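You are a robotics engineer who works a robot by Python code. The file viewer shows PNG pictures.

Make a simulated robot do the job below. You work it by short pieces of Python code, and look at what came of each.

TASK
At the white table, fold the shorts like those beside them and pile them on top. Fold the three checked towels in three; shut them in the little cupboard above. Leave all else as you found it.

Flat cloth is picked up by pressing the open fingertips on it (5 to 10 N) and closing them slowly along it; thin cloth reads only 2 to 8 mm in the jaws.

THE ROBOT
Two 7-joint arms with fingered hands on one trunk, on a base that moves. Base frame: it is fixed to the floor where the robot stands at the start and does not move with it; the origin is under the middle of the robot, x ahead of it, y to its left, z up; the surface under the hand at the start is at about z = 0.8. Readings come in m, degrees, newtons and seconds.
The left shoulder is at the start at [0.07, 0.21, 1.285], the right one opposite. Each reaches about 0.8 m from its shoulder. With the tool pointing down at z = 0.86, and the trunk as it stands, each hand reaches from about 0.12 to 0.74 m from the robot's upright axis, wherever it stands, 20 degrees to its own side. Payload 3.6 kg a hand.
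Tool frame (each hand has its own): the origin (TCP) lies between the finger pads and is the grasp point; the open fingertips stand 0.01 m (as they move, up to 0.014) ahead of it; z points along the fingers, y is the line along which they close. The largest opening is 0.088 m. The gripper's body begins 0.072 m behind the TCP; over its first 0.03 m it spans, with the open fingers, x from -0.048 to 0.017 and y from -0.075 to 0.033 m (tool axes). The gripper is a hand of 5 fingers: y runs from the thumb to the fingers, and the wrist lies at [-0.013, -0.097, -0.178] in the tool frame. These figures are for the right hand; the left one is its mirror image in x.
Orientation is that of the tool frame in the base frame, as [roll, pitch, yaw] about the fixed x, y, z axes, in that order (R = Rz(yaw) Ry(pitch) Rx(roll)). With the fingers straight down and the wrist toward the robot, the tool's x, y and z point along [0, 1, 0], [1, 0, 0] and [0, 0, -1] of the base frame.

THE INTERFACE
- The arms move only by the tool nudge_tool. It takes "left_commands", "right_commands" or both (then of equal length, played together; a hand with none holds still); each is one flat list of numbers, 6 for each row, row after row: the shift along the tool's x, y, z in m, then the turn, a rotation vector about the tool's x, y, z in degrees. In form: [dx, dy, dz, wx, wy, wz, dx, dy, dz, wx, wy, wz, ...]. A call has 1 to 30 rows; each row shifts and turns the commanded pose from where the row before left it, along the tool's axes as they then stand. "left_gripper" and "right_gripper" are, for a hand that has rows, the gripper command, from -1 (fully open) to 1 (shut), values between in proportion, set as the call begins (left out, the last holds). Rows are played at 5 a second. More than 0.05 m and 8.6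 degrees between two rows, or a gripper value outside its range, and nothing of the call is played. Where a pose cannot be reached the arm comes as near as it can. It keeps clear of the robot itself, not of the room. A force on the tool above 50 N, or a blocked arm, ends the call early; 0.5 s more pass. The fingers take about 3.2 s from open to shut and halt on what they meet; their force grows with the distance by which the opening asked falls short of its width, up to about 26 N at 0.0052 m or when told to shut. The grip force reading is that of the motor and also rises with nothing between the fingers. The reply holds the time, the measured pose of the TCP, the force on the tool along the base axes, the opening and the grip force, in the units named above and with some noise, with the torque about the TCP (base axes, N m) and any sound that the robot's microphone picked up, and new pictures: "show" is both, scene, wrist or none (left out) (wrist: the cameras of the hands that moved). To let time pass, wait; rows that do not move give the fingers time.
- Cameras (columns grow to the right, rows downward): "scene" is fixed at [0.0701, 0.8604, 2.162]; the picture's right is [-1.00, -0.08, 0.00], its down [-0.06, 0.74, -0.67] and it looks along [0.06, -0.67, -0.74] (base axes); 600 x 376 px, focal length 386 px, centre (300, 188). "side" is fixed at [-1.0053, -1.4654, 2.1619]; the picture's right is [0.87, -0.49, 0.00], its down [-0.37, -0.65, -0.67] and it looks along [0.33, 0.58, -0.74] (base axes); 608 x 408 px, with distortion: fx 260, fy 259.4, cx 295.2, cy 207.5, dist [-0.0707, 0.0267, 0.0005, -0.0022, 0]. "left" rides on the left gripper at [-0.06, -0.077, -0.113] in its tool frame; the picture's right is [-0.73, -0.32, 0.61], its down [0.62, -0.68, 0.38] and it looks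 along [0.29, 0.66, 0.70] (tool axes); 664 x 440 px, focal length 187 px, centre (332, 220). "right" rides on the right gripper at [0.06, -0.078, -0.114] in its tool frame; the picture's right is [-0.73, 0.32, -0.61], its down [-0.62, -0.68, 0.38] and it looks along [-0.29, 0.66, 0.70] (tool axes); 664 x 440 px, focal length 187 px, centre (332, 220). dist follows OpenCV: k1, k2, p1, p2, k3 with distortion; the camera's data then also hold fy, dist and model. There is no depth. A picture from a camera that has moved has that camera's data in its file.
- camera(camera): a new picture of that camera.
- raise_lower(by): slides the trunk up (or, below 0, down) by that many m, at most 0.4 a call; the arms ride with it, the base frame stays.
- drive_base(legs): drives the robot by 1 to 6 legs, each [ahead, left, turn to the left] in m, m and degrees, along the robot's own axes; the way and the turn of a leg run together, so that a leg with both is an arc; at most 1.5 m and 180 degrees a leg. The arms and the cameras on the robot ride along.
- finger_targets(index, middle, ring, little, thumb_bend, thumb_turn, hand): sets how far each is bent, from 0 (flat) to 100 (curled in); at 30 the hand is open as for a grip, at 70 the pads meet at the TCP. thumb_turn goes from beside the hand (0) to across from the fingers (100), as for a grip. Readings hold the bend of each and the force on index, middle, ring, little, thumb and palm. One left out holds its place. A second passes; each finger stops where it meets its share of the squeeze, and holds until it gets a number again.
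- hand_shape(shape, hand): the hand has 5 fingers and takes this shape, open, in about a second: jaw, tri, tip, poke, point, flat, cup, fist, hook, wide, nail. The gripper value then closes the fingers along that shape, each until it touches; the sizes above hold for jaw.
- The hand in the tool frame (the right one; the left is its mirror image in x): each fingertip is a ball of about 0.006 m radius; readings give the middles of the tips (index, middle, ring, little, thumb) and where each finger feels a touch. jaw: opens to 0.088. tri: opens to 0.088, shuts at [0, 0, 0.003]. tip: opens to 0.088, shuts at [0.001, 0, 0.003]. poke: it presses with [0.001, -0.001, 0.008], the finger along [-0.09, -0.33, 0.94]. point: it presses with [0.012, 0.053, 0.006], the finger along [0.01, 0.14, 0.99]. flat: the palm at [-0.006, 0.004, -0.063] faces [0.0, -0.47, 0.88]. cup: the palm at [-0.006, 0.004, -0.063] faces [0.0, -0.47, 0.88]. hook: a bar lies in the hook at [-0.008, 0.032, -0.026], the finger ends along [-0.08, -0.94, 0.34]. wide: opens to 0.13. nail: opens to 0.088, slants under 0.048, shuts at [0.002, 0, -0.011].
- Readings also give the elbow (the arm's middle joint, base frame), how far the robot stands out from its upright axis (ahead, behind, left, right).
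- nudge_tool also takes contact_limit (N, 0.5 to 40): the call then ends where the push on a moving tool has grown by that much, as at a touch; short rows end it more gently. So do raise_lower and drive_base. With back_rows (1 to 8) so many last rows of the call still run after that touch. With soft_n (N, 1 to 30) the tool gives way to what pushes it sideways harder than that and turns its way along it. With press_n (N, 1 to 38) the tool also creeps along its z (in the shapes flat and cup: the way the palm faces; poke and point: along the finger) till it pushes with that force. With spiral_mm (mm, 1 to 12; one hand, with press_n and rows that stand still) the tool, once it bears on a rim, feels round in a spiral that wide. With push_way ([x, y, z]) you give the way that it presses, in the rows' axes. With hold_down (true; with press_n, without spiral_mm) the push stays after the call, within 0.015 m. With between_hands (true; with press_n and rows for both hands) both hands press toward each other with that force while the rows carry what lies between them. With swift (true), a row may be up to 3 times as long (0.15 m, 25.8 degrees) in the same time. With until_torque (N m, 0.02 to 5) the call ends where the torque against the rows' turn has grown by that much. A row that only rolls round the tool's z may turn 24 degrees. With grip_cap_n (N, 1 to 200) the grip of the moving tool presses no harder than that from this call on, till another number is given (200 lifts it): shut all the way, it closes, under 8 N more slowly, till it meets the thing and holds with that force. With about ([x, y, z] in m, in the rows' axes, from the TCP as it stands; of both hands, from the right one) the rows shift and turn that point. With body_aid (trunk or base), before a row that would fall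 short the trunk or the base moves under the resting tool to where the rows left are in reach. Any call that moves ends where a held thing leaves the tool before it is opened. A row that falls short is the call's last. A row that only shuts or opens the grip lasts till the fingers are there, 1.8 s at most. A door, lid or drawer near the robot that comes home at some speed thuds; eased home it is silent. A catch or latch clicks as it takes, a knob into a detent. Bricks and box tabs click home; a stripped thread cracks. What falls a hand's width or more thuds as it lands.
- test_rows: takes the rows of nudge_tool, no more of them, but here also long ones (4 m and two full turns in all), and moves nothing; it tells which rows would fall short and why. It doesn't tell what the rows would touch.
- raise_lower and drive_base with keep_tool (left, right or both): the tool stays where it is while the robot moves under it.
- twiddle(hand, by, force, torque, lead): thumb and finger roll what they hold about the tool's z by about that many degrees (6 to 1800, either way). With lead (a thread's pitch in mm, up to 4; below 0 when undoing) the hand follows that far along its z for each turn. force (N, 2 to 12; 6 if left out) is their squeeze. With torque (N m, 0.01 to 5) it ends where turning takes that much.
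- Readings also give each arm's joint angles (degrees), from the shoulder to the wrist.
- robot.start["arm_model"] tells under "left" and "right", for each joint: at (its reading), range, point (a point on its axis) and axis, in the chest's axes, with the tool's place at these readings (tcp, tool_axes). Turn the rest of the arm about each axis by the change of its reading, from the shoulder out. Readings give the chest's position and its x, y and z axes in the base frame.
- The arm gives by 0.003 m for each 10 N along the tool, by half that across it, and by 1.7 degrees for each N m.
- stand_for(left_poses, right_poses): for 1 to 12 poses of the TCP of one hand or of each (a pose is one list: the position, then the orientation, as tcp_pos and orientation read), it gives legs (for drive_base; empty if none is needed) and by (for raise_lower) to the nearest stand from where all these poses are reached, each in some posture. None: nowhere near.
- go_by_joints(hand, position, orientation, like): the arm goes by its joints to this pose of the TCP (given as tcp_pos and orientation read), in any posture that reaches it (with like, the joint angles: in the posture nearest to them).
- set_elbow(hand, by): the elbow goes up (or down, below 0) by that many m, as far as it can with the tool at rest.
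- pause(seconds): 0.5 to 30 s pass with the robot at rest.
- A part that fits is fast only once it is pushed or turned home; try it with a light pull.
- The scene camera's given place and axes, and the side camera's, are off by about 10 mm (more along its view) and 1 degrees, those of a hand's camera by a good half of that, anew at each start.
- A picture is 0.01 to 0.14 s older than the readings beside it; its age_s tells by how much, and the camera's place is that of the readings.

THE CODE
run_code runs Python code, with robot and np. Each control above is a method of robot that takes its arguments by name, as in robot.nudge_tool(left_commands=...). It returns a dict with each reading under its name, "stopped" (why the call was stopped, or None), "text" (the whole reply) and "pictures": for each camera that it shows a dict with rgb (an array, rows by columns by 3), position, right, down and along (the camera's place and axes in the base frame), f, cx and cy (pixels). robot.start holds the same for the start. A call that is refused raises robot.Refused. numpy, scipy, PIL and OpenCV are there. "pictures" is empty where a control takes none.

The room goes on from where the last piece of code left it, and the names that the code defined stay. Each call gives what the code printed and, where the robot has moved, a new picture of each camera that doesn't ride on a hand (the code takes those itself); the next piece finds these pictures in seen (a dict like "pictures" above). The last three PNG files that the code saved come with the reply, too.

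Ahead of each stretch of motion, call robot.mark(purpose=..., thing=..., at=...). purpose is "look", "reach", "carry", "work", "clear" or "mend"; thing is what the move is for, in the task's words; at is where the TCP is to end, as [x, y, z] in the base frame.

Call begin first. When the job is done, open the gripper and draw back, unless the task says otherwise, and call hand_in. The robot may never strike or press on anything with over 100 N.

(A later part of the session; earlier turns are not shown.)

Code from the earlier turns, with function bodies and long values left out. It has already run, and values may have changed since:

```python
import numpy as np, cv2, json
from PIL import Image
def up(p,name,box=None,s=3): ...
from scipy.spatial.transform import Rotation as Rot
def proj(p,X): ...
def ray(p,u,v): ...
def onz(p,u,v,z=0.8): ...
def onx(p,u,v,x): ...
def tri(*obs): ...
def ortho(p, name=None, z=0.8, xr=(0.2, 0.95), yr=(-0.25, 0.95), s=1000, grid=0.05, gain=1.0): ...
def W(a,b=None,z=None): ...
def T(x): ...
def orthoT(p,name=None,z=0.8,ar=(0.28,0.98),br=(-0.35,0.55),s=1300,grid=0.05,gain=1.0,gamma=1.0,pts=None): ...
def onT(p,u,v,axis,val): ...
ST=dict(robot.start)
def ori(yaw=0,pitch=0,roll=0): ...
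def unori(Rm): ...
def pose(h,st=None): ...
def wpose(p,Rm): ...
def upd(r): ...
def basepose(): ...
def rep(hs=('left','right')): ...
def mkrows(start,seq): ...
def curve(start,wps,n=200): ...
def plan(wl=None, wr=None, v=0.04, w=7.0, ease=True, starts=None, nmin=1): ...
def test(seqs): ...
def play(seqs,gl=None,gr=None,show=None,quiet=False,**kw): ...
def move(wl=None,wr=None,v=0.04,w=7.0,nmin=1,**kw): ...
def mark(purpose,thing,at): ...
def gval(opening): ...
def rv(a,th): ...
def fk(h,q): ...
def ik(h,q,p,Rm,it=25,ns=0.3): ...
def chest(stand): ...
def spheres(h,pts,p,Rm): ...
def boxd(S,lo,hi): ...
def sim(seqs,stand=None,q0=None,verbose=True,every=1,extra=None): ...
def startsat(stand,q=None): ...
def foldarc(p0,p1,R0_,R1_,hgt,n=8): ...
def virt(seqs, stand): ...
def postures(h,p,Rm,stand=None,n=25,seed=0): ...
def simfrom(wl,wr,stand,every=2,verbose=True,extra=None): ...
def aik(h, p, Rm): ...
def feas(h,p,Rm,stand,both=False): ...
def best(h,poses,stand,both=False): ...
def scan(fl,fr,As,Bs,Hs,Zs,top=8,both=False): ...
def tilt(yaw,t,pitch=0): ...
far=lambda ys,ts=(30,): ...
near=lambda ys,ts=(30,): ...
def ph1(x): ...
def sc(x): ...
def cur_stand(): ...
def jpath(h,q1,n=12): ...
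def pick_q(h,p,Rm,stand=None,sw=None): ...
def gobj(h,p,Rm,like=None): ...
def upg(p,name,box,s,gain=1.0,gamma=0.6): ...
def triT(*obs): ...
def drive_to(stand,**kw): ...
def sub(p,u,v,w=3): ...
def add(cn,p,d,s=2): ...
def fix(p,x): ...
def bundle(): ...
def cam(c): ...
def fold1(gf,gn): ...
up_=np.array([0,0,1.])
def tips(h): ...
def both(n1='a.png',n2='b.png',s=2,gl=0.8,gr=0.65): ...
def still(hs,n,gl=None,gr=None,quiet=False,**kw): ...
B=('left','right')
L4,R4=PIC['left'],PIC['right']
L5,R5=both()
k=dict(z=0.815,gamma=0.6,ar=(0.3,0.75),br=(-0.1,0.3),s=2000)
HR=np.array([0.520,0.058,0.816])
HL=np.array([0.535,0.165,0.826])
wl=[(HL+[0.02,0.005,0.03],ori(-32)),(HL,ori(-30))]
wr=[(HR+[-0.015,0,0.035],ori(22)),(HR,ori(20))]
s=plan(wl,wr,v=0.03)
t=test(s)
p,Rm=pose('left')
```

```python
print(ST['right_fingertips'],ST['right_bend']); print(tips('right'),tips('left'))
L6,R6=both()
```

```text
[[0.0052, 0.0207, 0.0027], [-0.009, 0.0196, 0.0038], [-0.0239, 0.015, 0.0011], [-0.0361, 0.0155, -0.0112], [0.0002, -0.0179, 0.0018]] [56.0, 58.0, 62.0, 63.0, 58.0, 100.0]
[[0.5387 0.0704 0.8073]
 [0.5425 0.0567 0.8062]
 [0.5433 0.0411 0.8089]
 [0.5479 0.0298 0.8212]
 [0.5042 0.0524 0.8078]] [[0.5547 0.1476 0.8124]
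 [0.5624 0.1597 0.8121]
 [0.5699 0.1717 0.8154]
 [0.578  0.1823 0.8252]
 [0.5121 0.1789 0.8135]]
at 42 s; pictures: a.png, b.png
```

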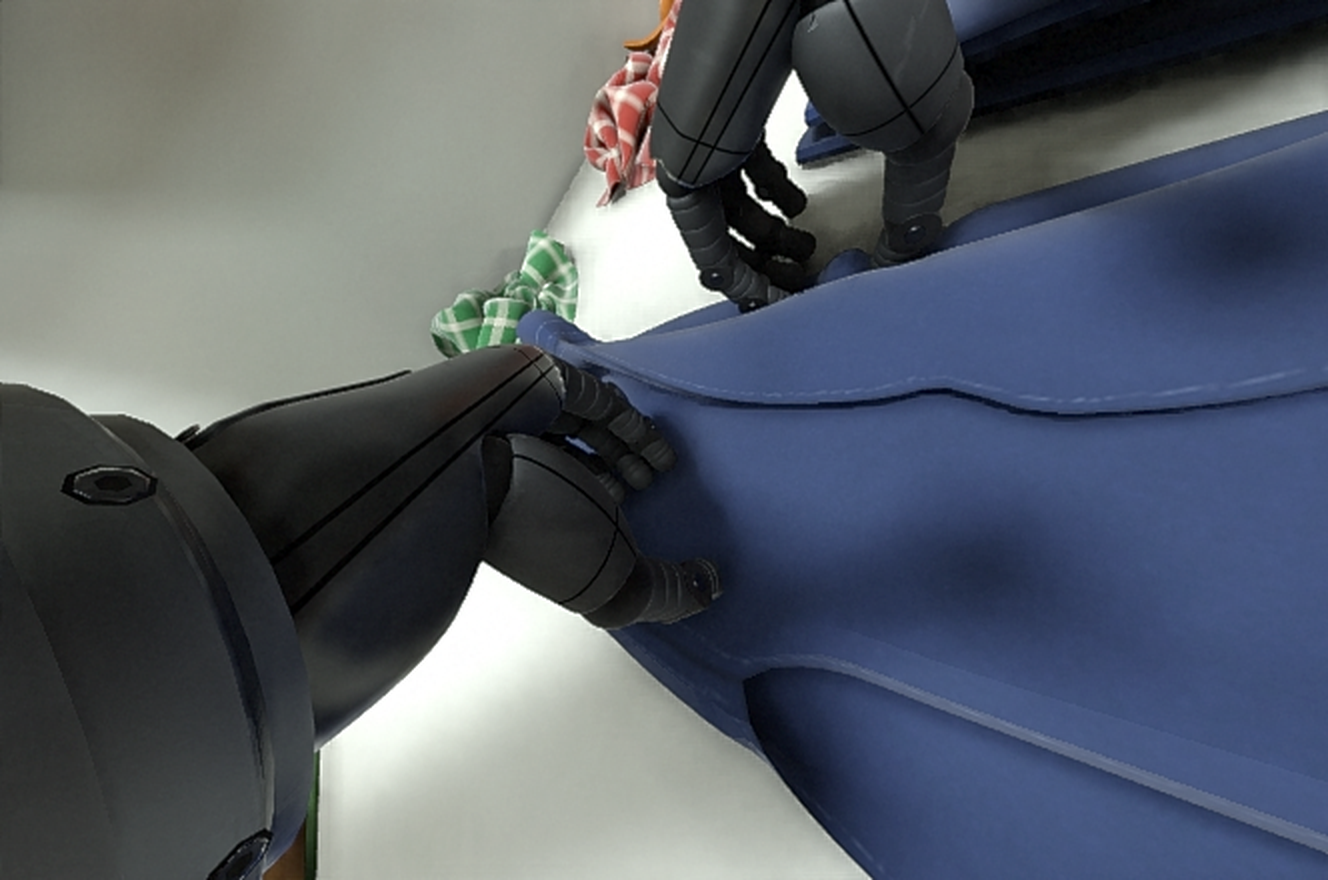

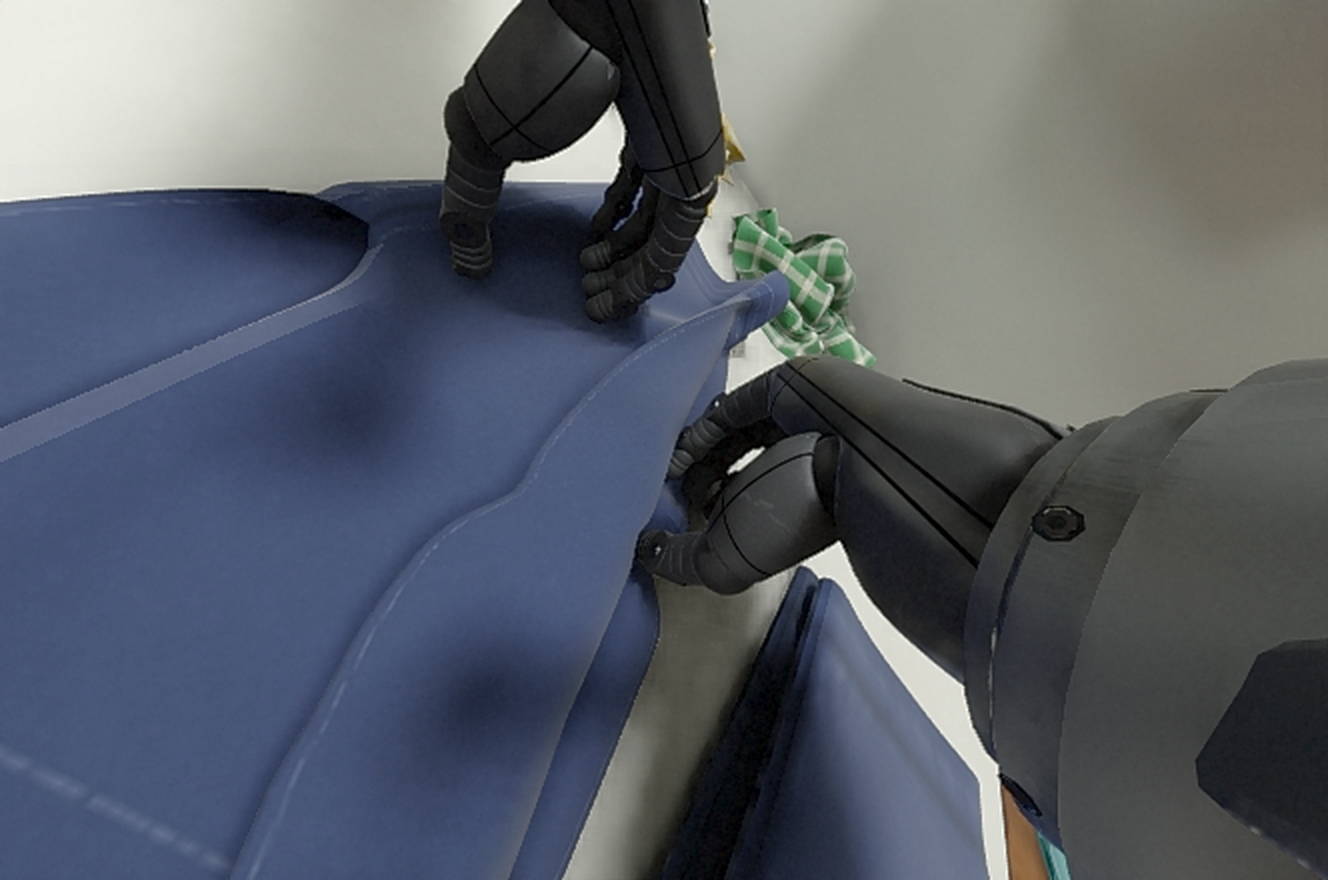

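```python
p,Rm=pose('left')
seq=[(p+[0,0,-0.002],Rm)]*3+[(p+[-0.0003*i,0.0055*i,-0.002],Rm) for i in range(1,7)]
play({'left':seq},press_n=2.5); rep(('right',))
L6,R6=both()
k=dict(z=0.812,gamma=0.6,ar=(0.3,0.75),br=(-0.1,0.3),s=1600)
Image.fromarray(np.hstack([orthoT(L6,**k),orthoT(R6,**k)])).save('c.png')
```

```text
t 44.2 stopped None base [  0.0981   0.3557 -36.2   ] chestz 1.2835
  left [0.5331 0.1977 0.8144] ypr [-29.9   0.1   0. ] F [ 0.6 -1.5  2.9] open 0.0395 gf 0.0 ff [0.0, 0.0, 0.0, 0.1, 0.0, 0.0] elb [0.546 0.498 1.132] q [55.4, 39.3, -105.4, 106.0, 9.8, -68.1, 102.8]
t 44.2 stopped None base [  0.0981   0.3557 -36.2   ] chestz 1.2835
  right [0.5208 0.0583 0.8099] ypr [20.2  0.6  0. ] F [ 2.  -0.2  8.7] open 0.0276 gf 0.9 ff [0.0, 0.0, 0.0, 0.0, 0.0, 0.1] elb [ 0.155 -0.042  1.072] q [43.3, 18.8, -72.7, 72.9, 52.1, -39.6, -6.9]
at 44 s; pictures: scene, side, a.png, b.png, c.png
```

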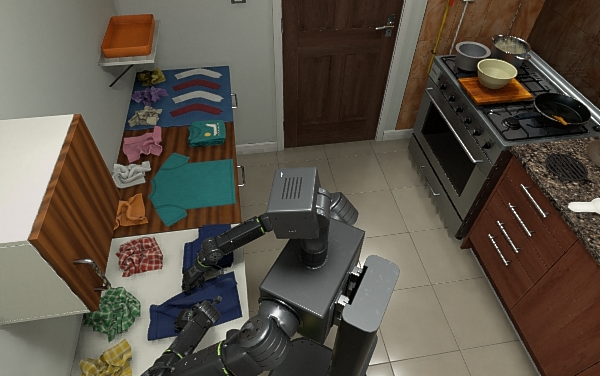

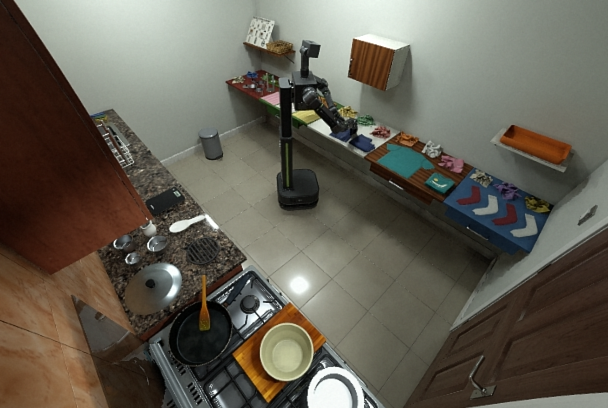

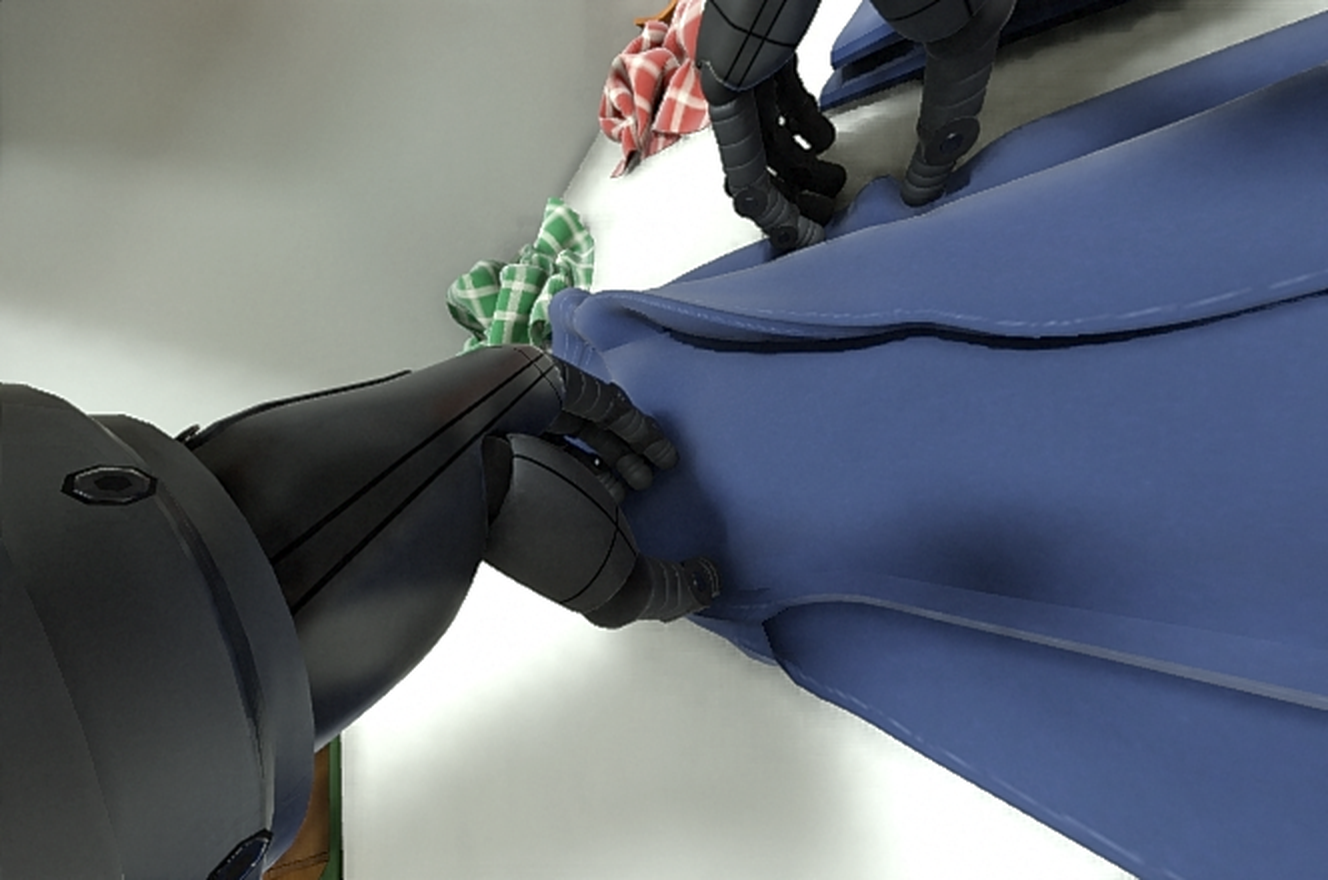

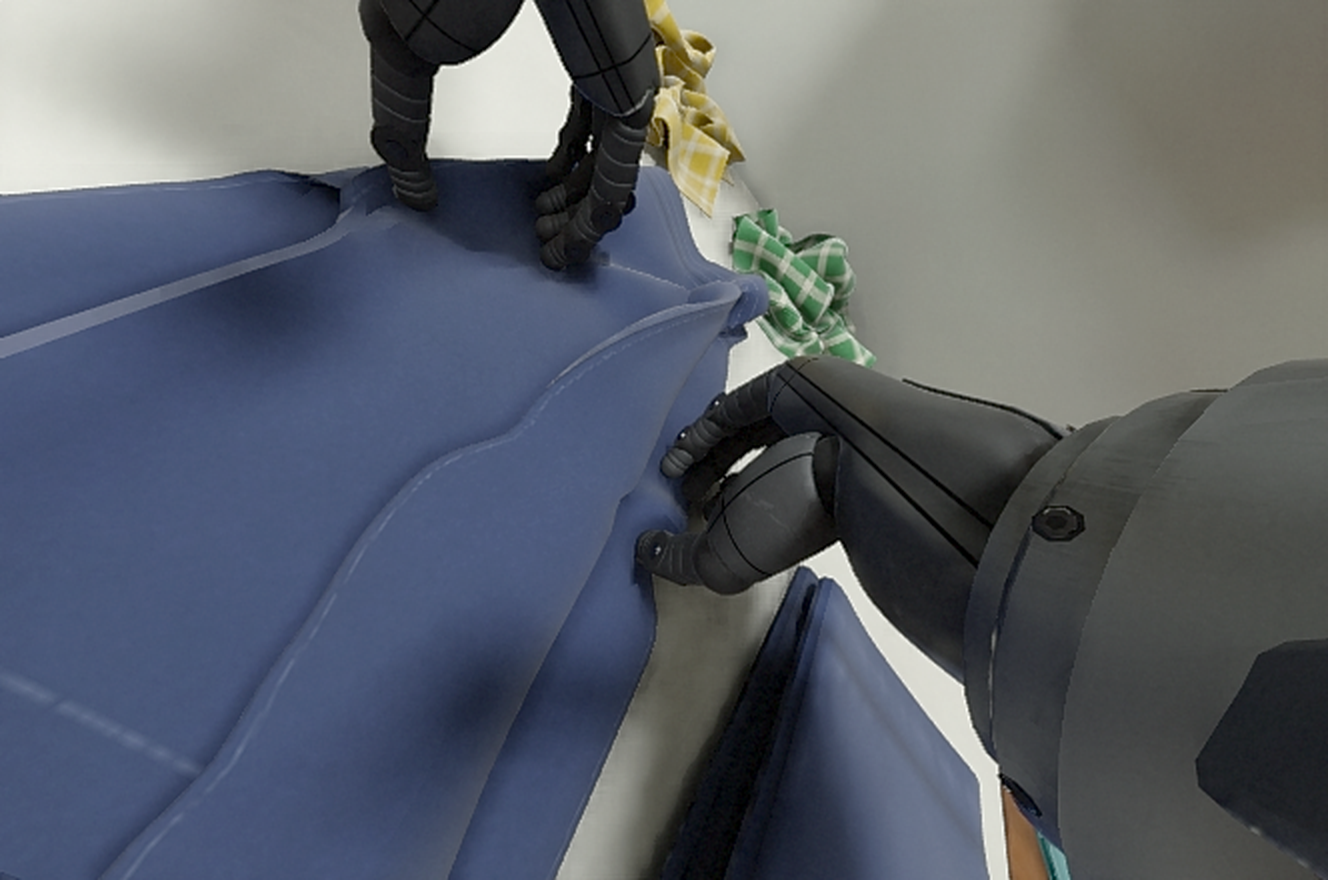

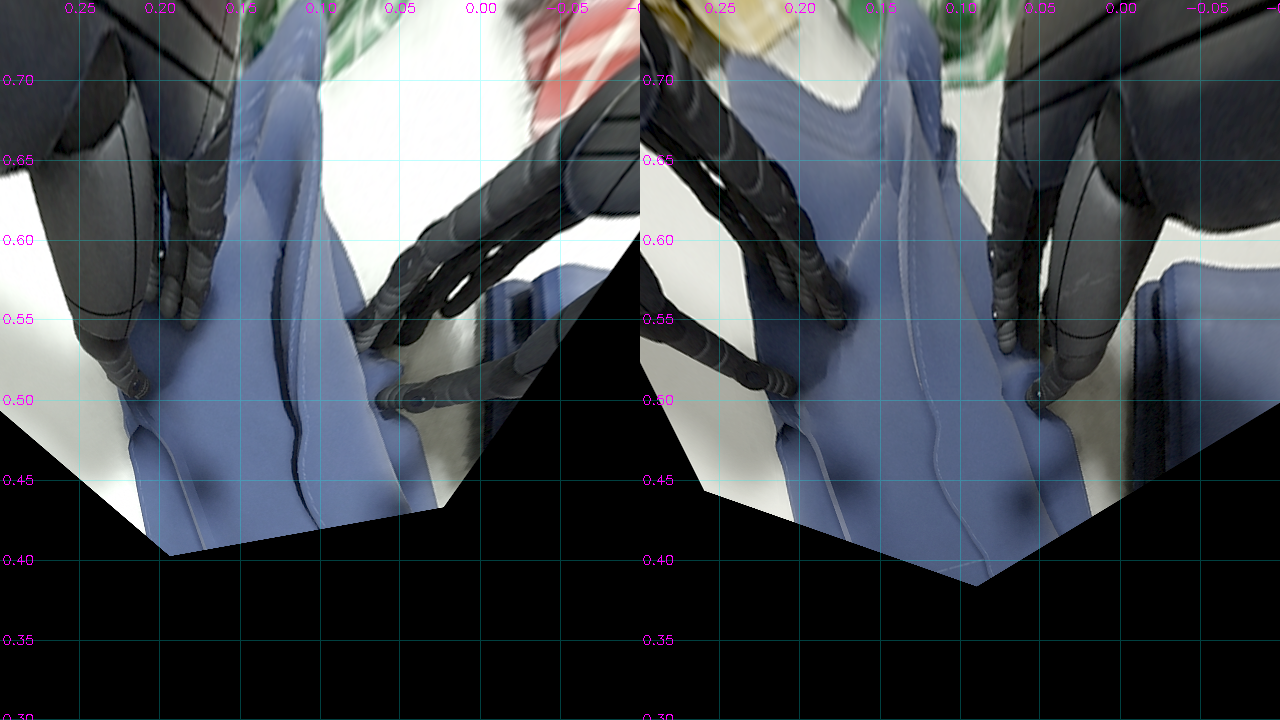

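```python
pl,Rl=pose('left');pr,Rr=pose('right')
d=np.array([0.3,-0.95,0])
sl=np.array([0.548,0.172,0.8195]); sr=np.array([0.422,0.136,0.8195])
wl=[(pl+[0,0,0.008],Rl),(pl+[0.004,-0.004,0.018],Rl),(sl+[0,0.006,0.012],Rl),(sl,Rl),(sl+0.045*d,Rl),(sl+0.08*d+[0,0,0.005],Rl),(sl+0.112*d+[0,0,0.014],Rl),(sl+0.122*d+[0,0,0.06],Rl)]
wr=[(pr+[0,0,0.015],Rr),(pr+[-0.04,0.02,0.04],Rr),(sr+[0.003,0,0.022],Rr),(sr,Rr),(sr+0.045*d,Rr),(sr+0.08*d+[0,0,0.005],Rr),(sr+0.112*d+[0,0,0.014],Rr),(sr+0.118*d+[0,0,0.06],Rr)]
s1=plan(wl[:4],wr[:4],v=0.025); s2=plan(wl[4:],wr[4:],v=0.016,starts={'left':wl[3],'right':wr[3]})
s={h:s1[h]+s2[h] for h in B}
t=test(s); print(t.split('\n')[0]); sim(s,extra=lambda S:boxd(S,[0.37,-0.24,0.8],[0.58,-0.017,0.842]))
if t.startswith('every'):
    mark('mend','shorts',wr[-1][0])
    play(s,gr=gval(0.06))
    L7,R7=both()
    k=dict(z=0.810,gamma=0.6,ar=(0.3,0.75),br=(-0.1,0.3),s=1300)
    Image.fromarray(np.hstack([orthoT(L7,**k),orthoT(R7,**k),orthoT(cam('scene'),gain=1.5,**k)])).save('c.png')
```

```text
every row is in reach
 err 0.000 margin 9 arms 0.009 cup 0.141 body 0.110 table 0.079 extra 0.015 | qL [ 57.  20. -85.  82.  23. -69.  80.] qR [ 44.  36. -70.  97.  54. -47.  -1.]
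t 49.6 stopped None base [  0.0981   0.3557 -36.2   ] chestz 1.2837
  left [0.5853 0.0555 0.8781] ypr [-29.9   0.1   0.1] F [ 0.6 -0.   0. ] open 0.0406 gf 0.0 ff [0.1, 0.0, 0.1, 0.1, 0.0, 0.0] elb [0.544 0.388 1.16 ] q [66.2, 21.0, -98.5, 83.4, 29.2, -65.7, 89.1]
  right [0.4566 0.0234 0.8766] ypr [20.2  0.3 -0. ] F [ 0.2 -1.  -0.9] open 0.0584 gf 0.1 ff [0.0, 0.0, 0.0, 0.0, 0.1, 0.0] elb [ 0.09  -0.1    1.103] q [44.7, 36.1, -71.6, 97.2, 52.9, -46.8, 0.6]
at 50 s; pictures: scene, side, a.png, b.png, c.png
```

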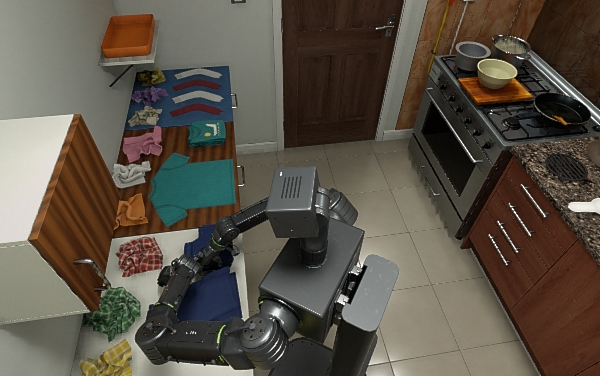

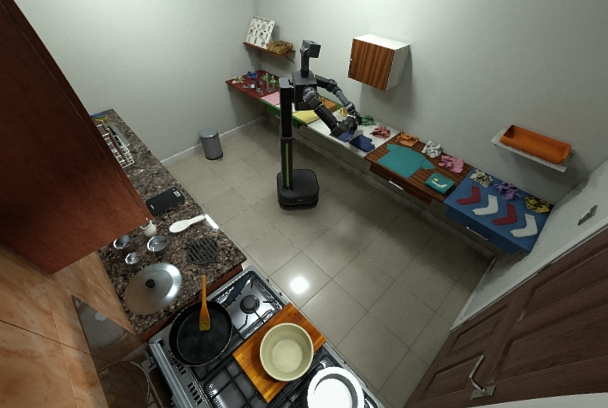

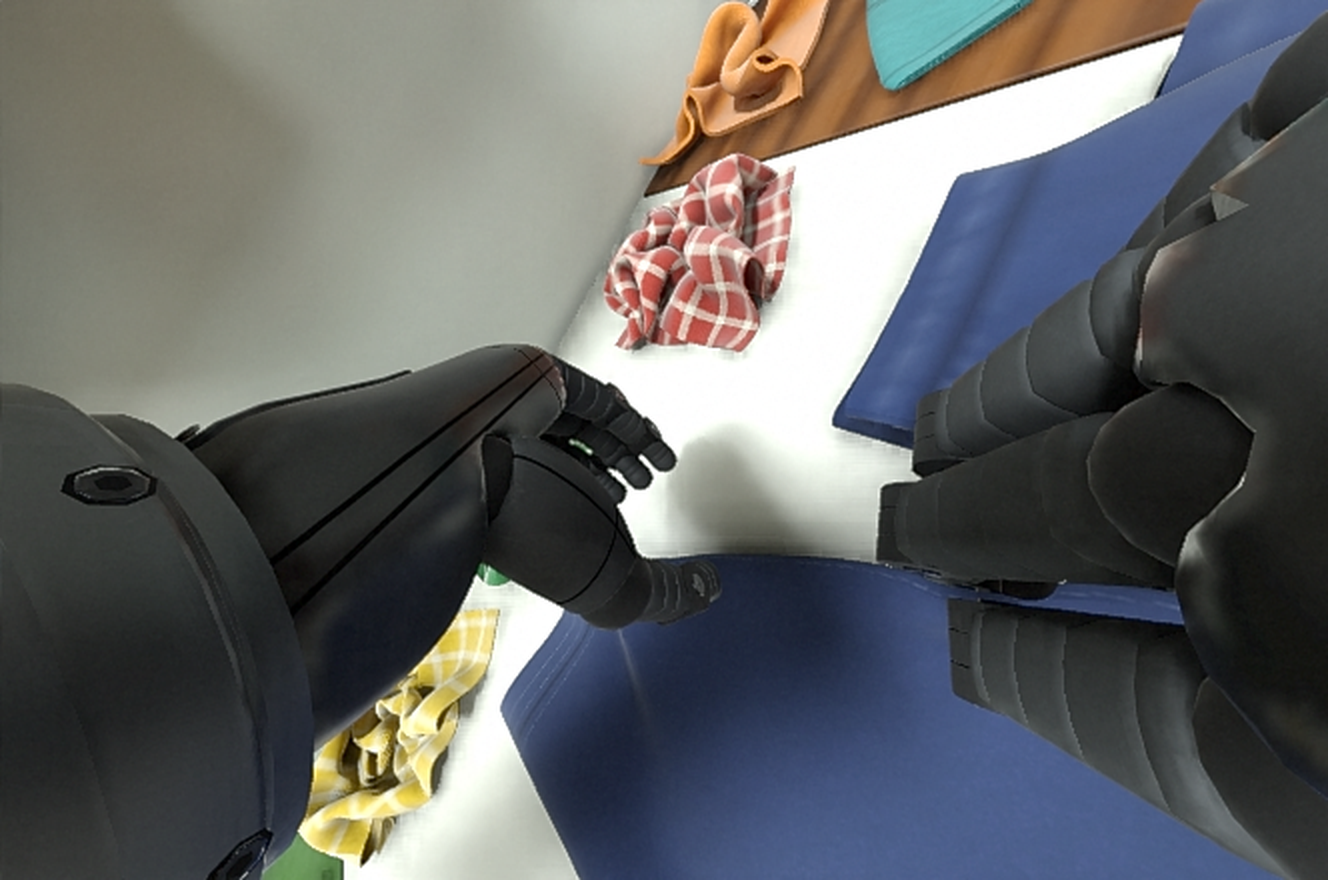

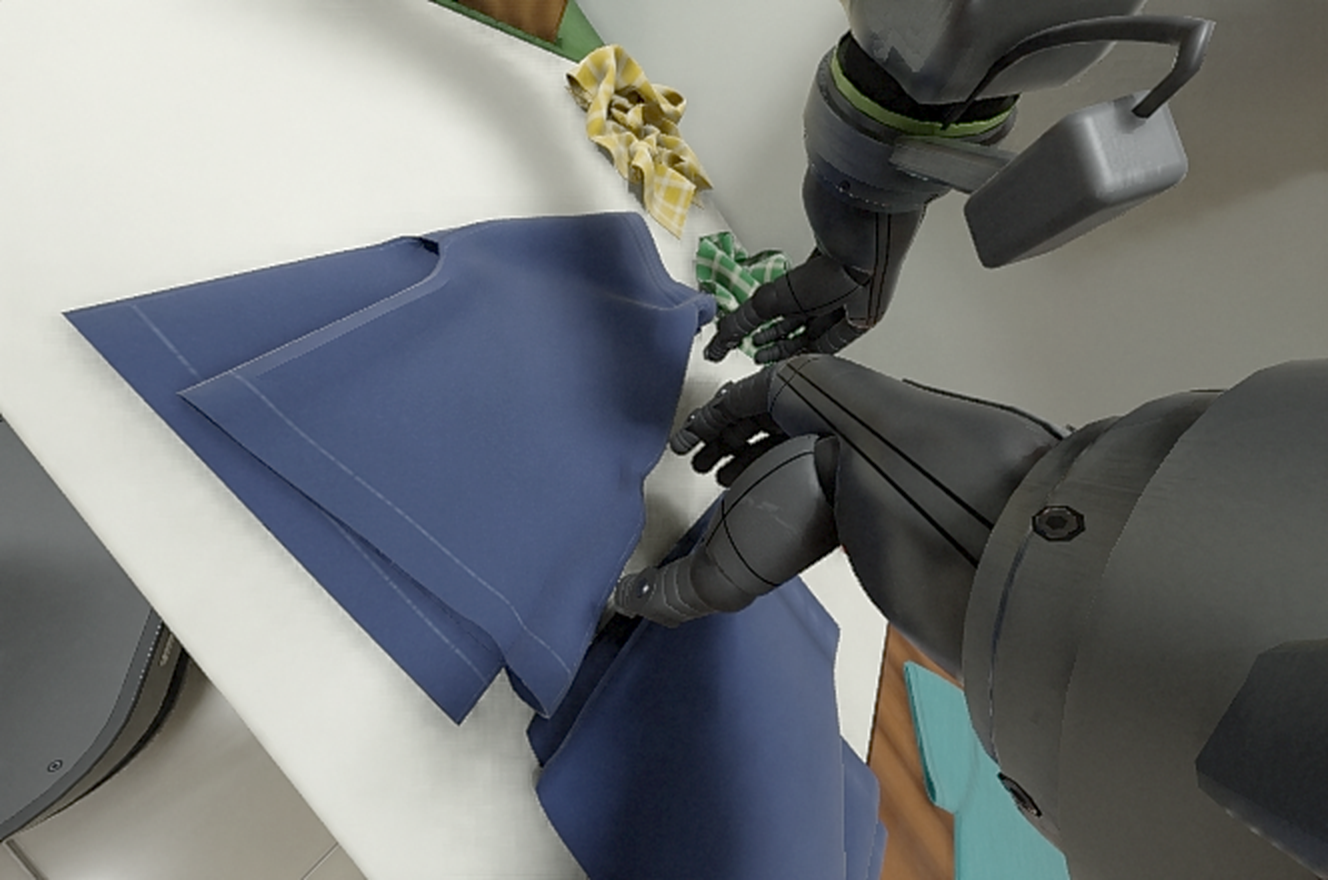

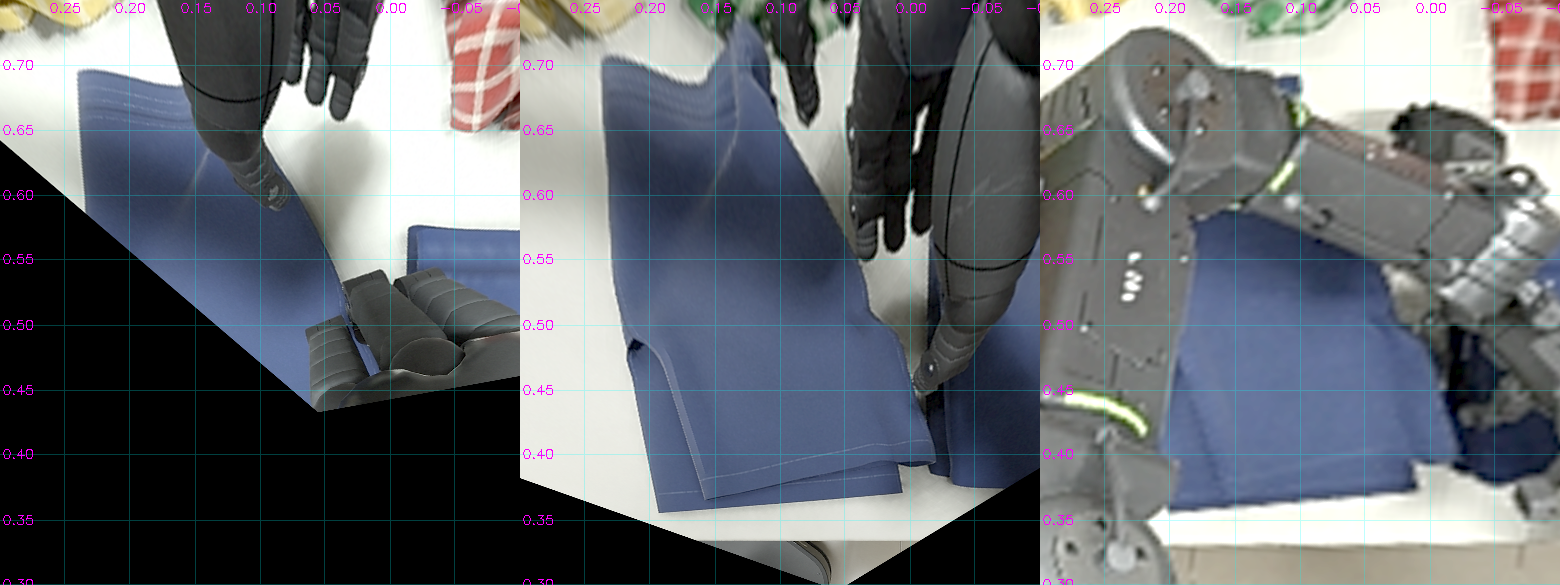

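```python
def ph2(y):
    gl=np.array([0.504,0.176,0.813]);gr=np.array([0.515,0.072,0.813])
    wl=[(gl,ori(5-y)),(gl+[0,0,0.1],ori(5-y,5)),([0.52,0.12,1.01],ori(3-y,15)),([0.57,-0.071,1.03],tiltf(-y,20)),([0.49,-0.071,0.95],tiltf(-y,30)),([0.40,-0.071,0.865],tiltf(-y,45))]
    wr=[(gr,ori(5+y)),(gr+[0,0,0.1],ori(5+y,5)),([0.525,0.015,1.01],ori(3+y,15)),([0.57,-0.176,1.03],tiltf(y,20)),([0.49,-0.176,0.95],tiltf(y,30)),([0.40,-0.176,0.865],tiltf(y,45))]
    return wl,wr
def tiltf(yaw,t): return Rot.from_euler('y',-t,degrees=True).as_matrix()@ori(yaw)
for y in (25,32):
    wl,wr=ph2(y); print(y)
    o=scan({0:wl},{0:wr},[-0.2,-0.15,-0.1,-0.05,0.0],[-0.1,-0.05,0,0.05,0.1],[-10,0,10],[1.15,1.22,1.285,1.35],top=6)
```

```text
25
(np.float64(25.5), (0.0, -0.05, 10.0, 1.35), 27, 0, 25, 0)
(np.float64(24.7), (-0.1, -0.05, 10.0, 1.22), 25, 0, 26, 0)
(np.float64(24.7), (-0.05, -0.05, 10.0, 1.285), 26, 0, 25, 0)
(np.float64(23.2), (-0.1, -0.05, 10.0, 1.285), 23, 0, 24, 0)
(np.float64(22.7), (-0.05, -0.05, 10.0, 1.35), 28, 0, 23, 0)
(np.float64(21.2), (-0.1, 0.05, 0.0, 1.285), 21, 0, 26, 0)
32
(np.float64(27.6), (0.0, -0.05, 10.0, 1.35), 31, 0, 28, 0)
(np.float64(25.2), (-0.1, -0.05, 10.0, 1.22), 25, 0, 25, 0)
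(np.float64(25.2), (-0.05, -0.05, 10.0, 1.285), 30, 0, 25, 0)
(np.float64(24.7), (-0.05, 0.05, 0.0, 1.35), 25, 0, 27, 0)
(np.float64(24.7), (0.0, 0.0, 10.0, 1.35), 25, 0, 28, 0)
(np.float64(23.8), (-0.1, -0.05, 10.0, 1.285), 24, 0, 25, 0)
at 50 s; pictures: none, as the robot has not moved
```

```python
S2=[-0.07,0.02,4,1.285]
def drivepath(stand,n=6):
    a,b,hd=basepose(); d=np.array([stand[0]-a,stand[1]-b]); dth=stand[2]-hd
    out=[]
    for t in np.linspace(0,1,n):
        ang=np.radians(dth*(t-1)/2); k=(np.sin(np.radians(dth*t/2))/np.sin(np.radians(dth/2))) if abs(dth)>0.01 else t
        dd=k*np.array([[np.cos(ang),-np.sin(ang)],[np.sin(ang),np.cos(ang)]])@d
        out.append([a+dd[0],b+dd[1],hd+dth*t,ST['chest position'][2]])
    return out
for st in drivepath(S2):
    o=startsat(st); print(np.round(st,3),o['left'][0],o['right'][0],unori(o['left'][1]).round(),unori(o['right'][1]).round())
wl,wr=ph2(28); print(best('left',wl,S2),best('right',wr,S2))
mark('reach','shorts',[0.504,0.176,0.813])
r=drive_to(S2); rep()
L8,R8=both()
k=dict(z=0.810,gamma=0.6,ar=(0.3,0.75),br=(-0.3,0.3),s=1300)
Image.fromarray(np.hstack([orthoT(R8,**k),orthoT(cam('scene'),gain=1.5,**k)])).save('c.png')
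```

```text
[  0.098   0.356 -36.2     1.284] [0.5863 0.0614 0.8805] [0.4584 0.0292 0.8792] [-30.   0.   0.] [20.  0. -0.]
[  0.046   0.299 -28.16    1.284] [0.5708 0.0758 0.8805] [0.4486 0.0261 0.8792] [-22.   0.   0.] [28.  0. -0.]
[  0.003   0.236 -20.12    1.284] [0.5534 0.088  0.8805] [0.4394 0.0216 0.8792] [-14.   0.   0.] [36.  0. -0.]
[ -0.032   0.168 -12.08    1.284] [0.5345 0.0975 0.8805] [0.4309 0.0159 0.8792] [-6.  0.  0.] [45.  0. -0.]
[-0.056  0.095 -4.04   1.284] [0.5144 0.1044 0.8805] [0.4233 0.0091 0.8792] [2. 0. 0.] [53.  0. -0.]
[-0.07   0.02   4.     1.284] [0.4936 0.1083 0.8805] [0.4167 0.0012 0.8792] [10.  0.  0.] [61.  0. -0.]
24.429034748039488 33.49113459819277
t 52.2 stopped None base [-0.0708  0.0227  3.7   ] chestz 1.2837
  left [0.4948 0.111  0.8783] ypr [10.2  0.1 -0. ] F [0.8 0.  0.2] open 0.0406 gf 0.2 ff [0.0, 0.1, 0.0, 0.0, 0.0, 0.0] elb [0.249 0.338 1.16 ] q [66.3, 21.0, -98.5, 83.4, 29.2, -65.7, 89.0]
  right [0.4164 0.0045 0.8764] ypr [60.3  0.2 -0.1] F [ 0.7 -0.3  0.5] open 0.0584 gf 0.1 ff [0.0, 0.0, 0.0, 0.1, 0.0, 0.1] elb [ 0.215 -0.328  1.102] q [44.6, 36.1, -71.6, 97.2, 52.8, -46.8, 0.8]
at 52 s; pictures: scene, side, a.png, b.png, c.png
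```

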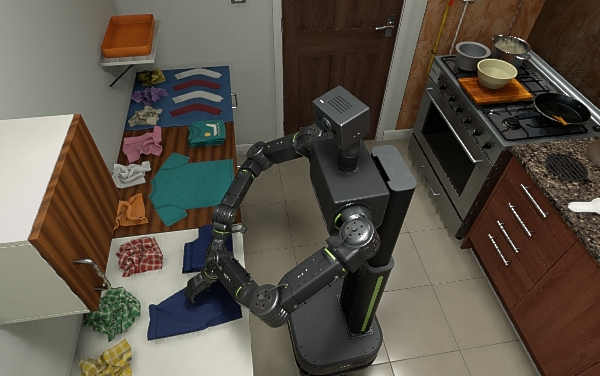

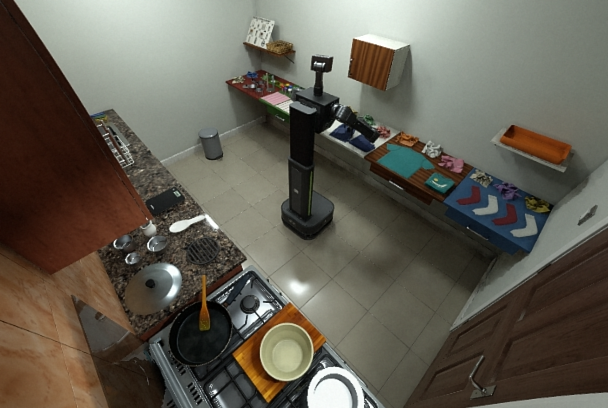

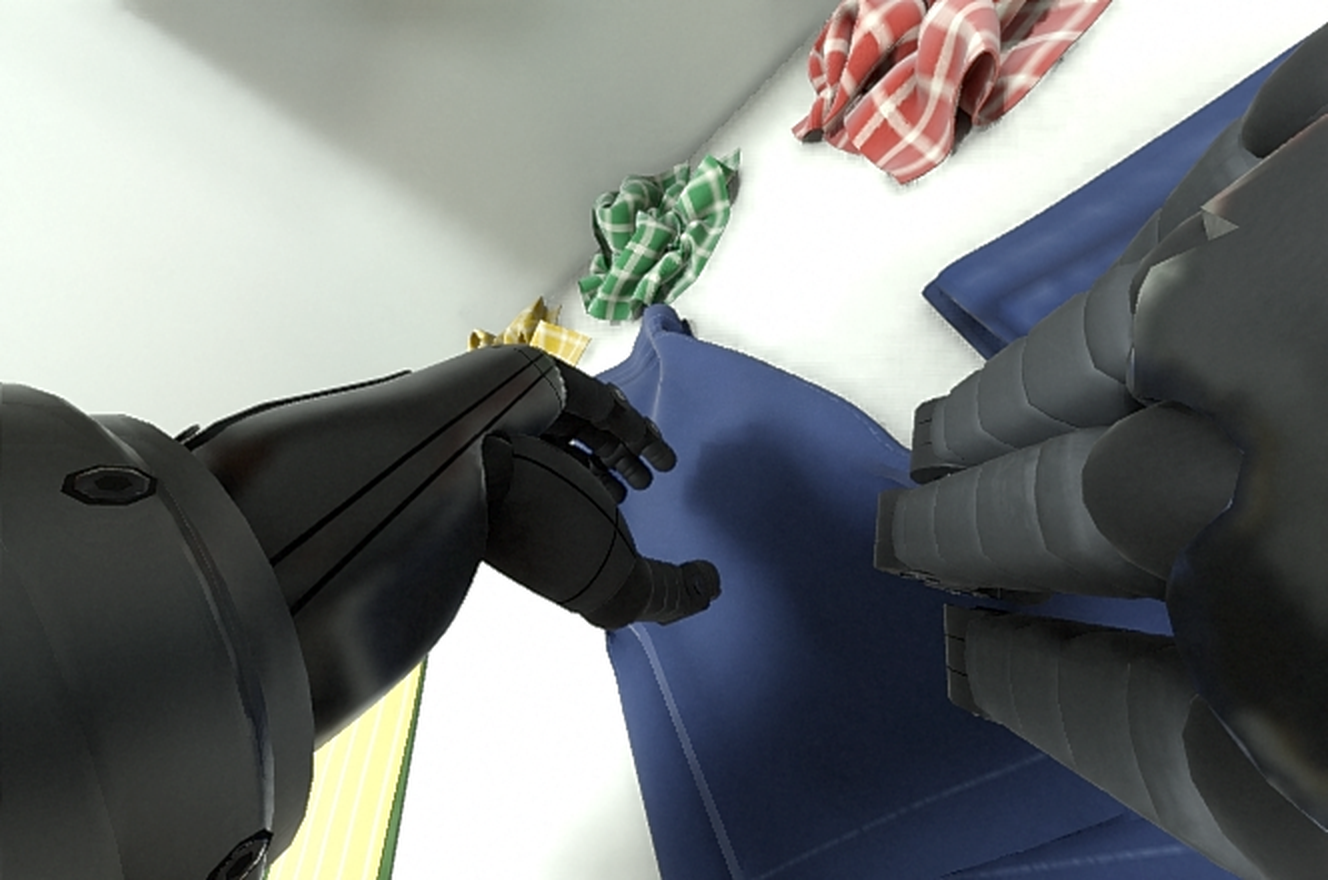

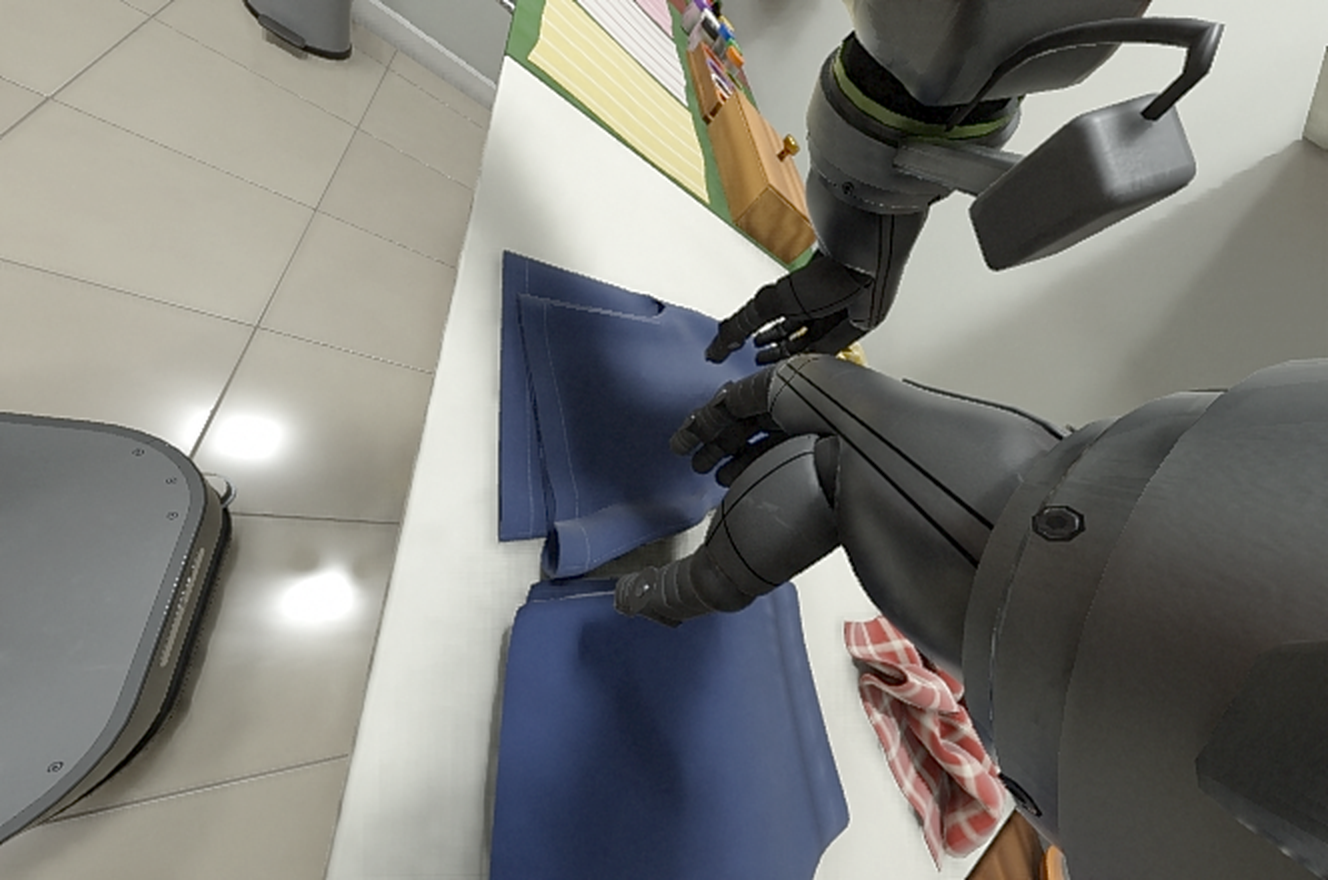

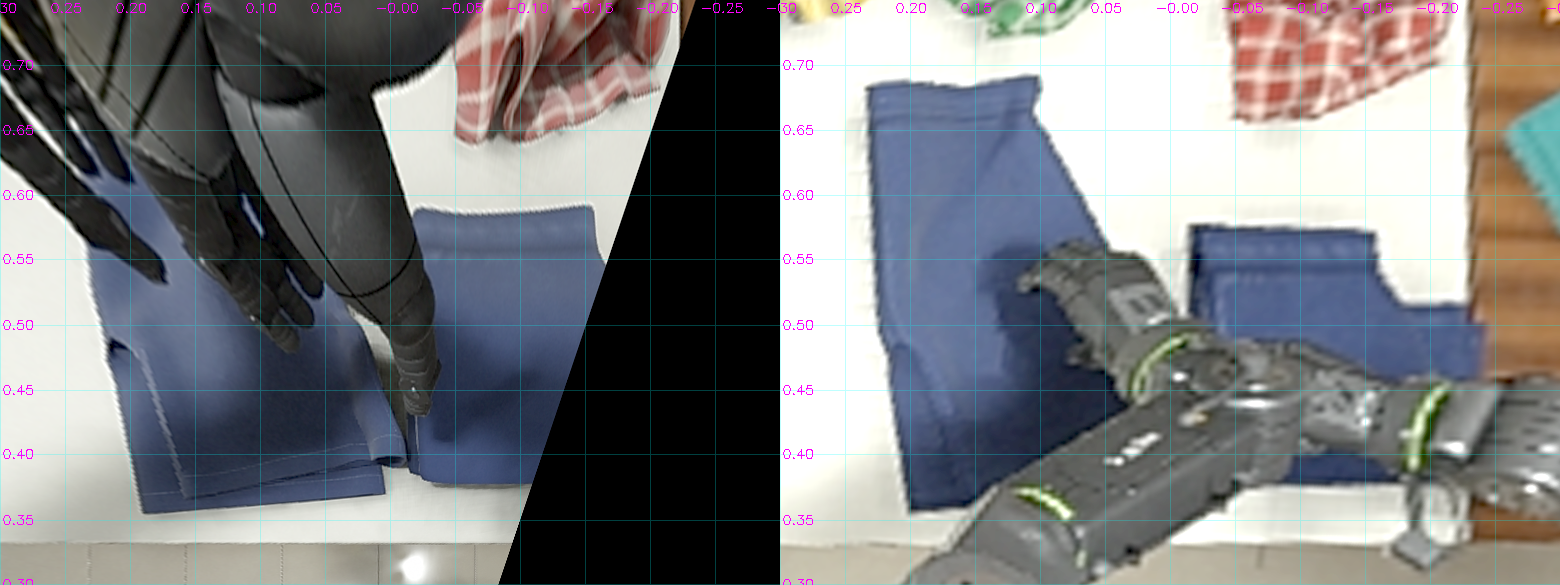

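```python
GL=np.array([0.503,0.179,0.815]);GR=np.array([0.514,0.068,0.815]); YL,YR=-22,32
wl=[([0.505,0.16,0.875],ori(-10)),(GL+0.035*up_,ori(YL)),(GL+0.008*up_,ori(YL))]
wr=[([0.455,0.02,0.878],ori(50)),(GR+[-0.003,-0.003,0.04],ori(YR+2)),(GR+0.008*up_,ori(YR))]
s=plan(wl,wr,v=0.03); t=test(s); print(t.split('\n')[0]); sim(s)
if t.startswith('every'):
    mark('reach','shorts',GL)
    play(s,gl=gval(0.05),gr=gval(0.05))
    L9,R9=both()
    k=dict(z=0.808,gamma=0.6,ar=(0.4,0.7),br=(-0.02,0.28),s=2400)
    pts=np.vstack([tips('left'),tips('right')])
    Image.fromarray(np.hstack([orthoT(L9,pts=pts,**k),orthoT(R9,pts=pts,**k)])).save('c.png')
```

```text
every row is in reach
 err 0.000 margin 18 arms 0.021 cup 0.254 body 0.141 table 0.083  | qL [ 48.  30. -75.  73.  41. -38.  27.] qR [ 47.  11. -72.  61.  32. -43.  29.]
t 55.2 stopped None base [-0.0709  0.0224  3.7   ] chestz 1.2843
  left [0.5032 0.1784 0.8229] ypr [-22.1  -0.2   0.2] F [ 0.  -0.4  0.6] open 0.0483 gf 0.0 ff [0.0, 0.0, 0.0, 0.1, 0.1, 0.1] elb [0.229 0.382 1.166] q [66.6, 29.9, -107.1, 73.5, 42.5, -27.4, 50.9]
  right [0.5141 0.0671 0.8229] ypr [32.1 -0.   0. ] F [0.8 0.5 0.6] open 0.0497 gf 0.1 ff [0.0, 0.1, 0.1, 0.1, 0.0, 0.1] elb [ 0.238 -0.199  1.075] q [44.7, 10.8, -66.3, 62.5, 29.9, -44.9, 25.4]
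at 55 s; pictures: scene, side, a.png, b.png, c.png
```

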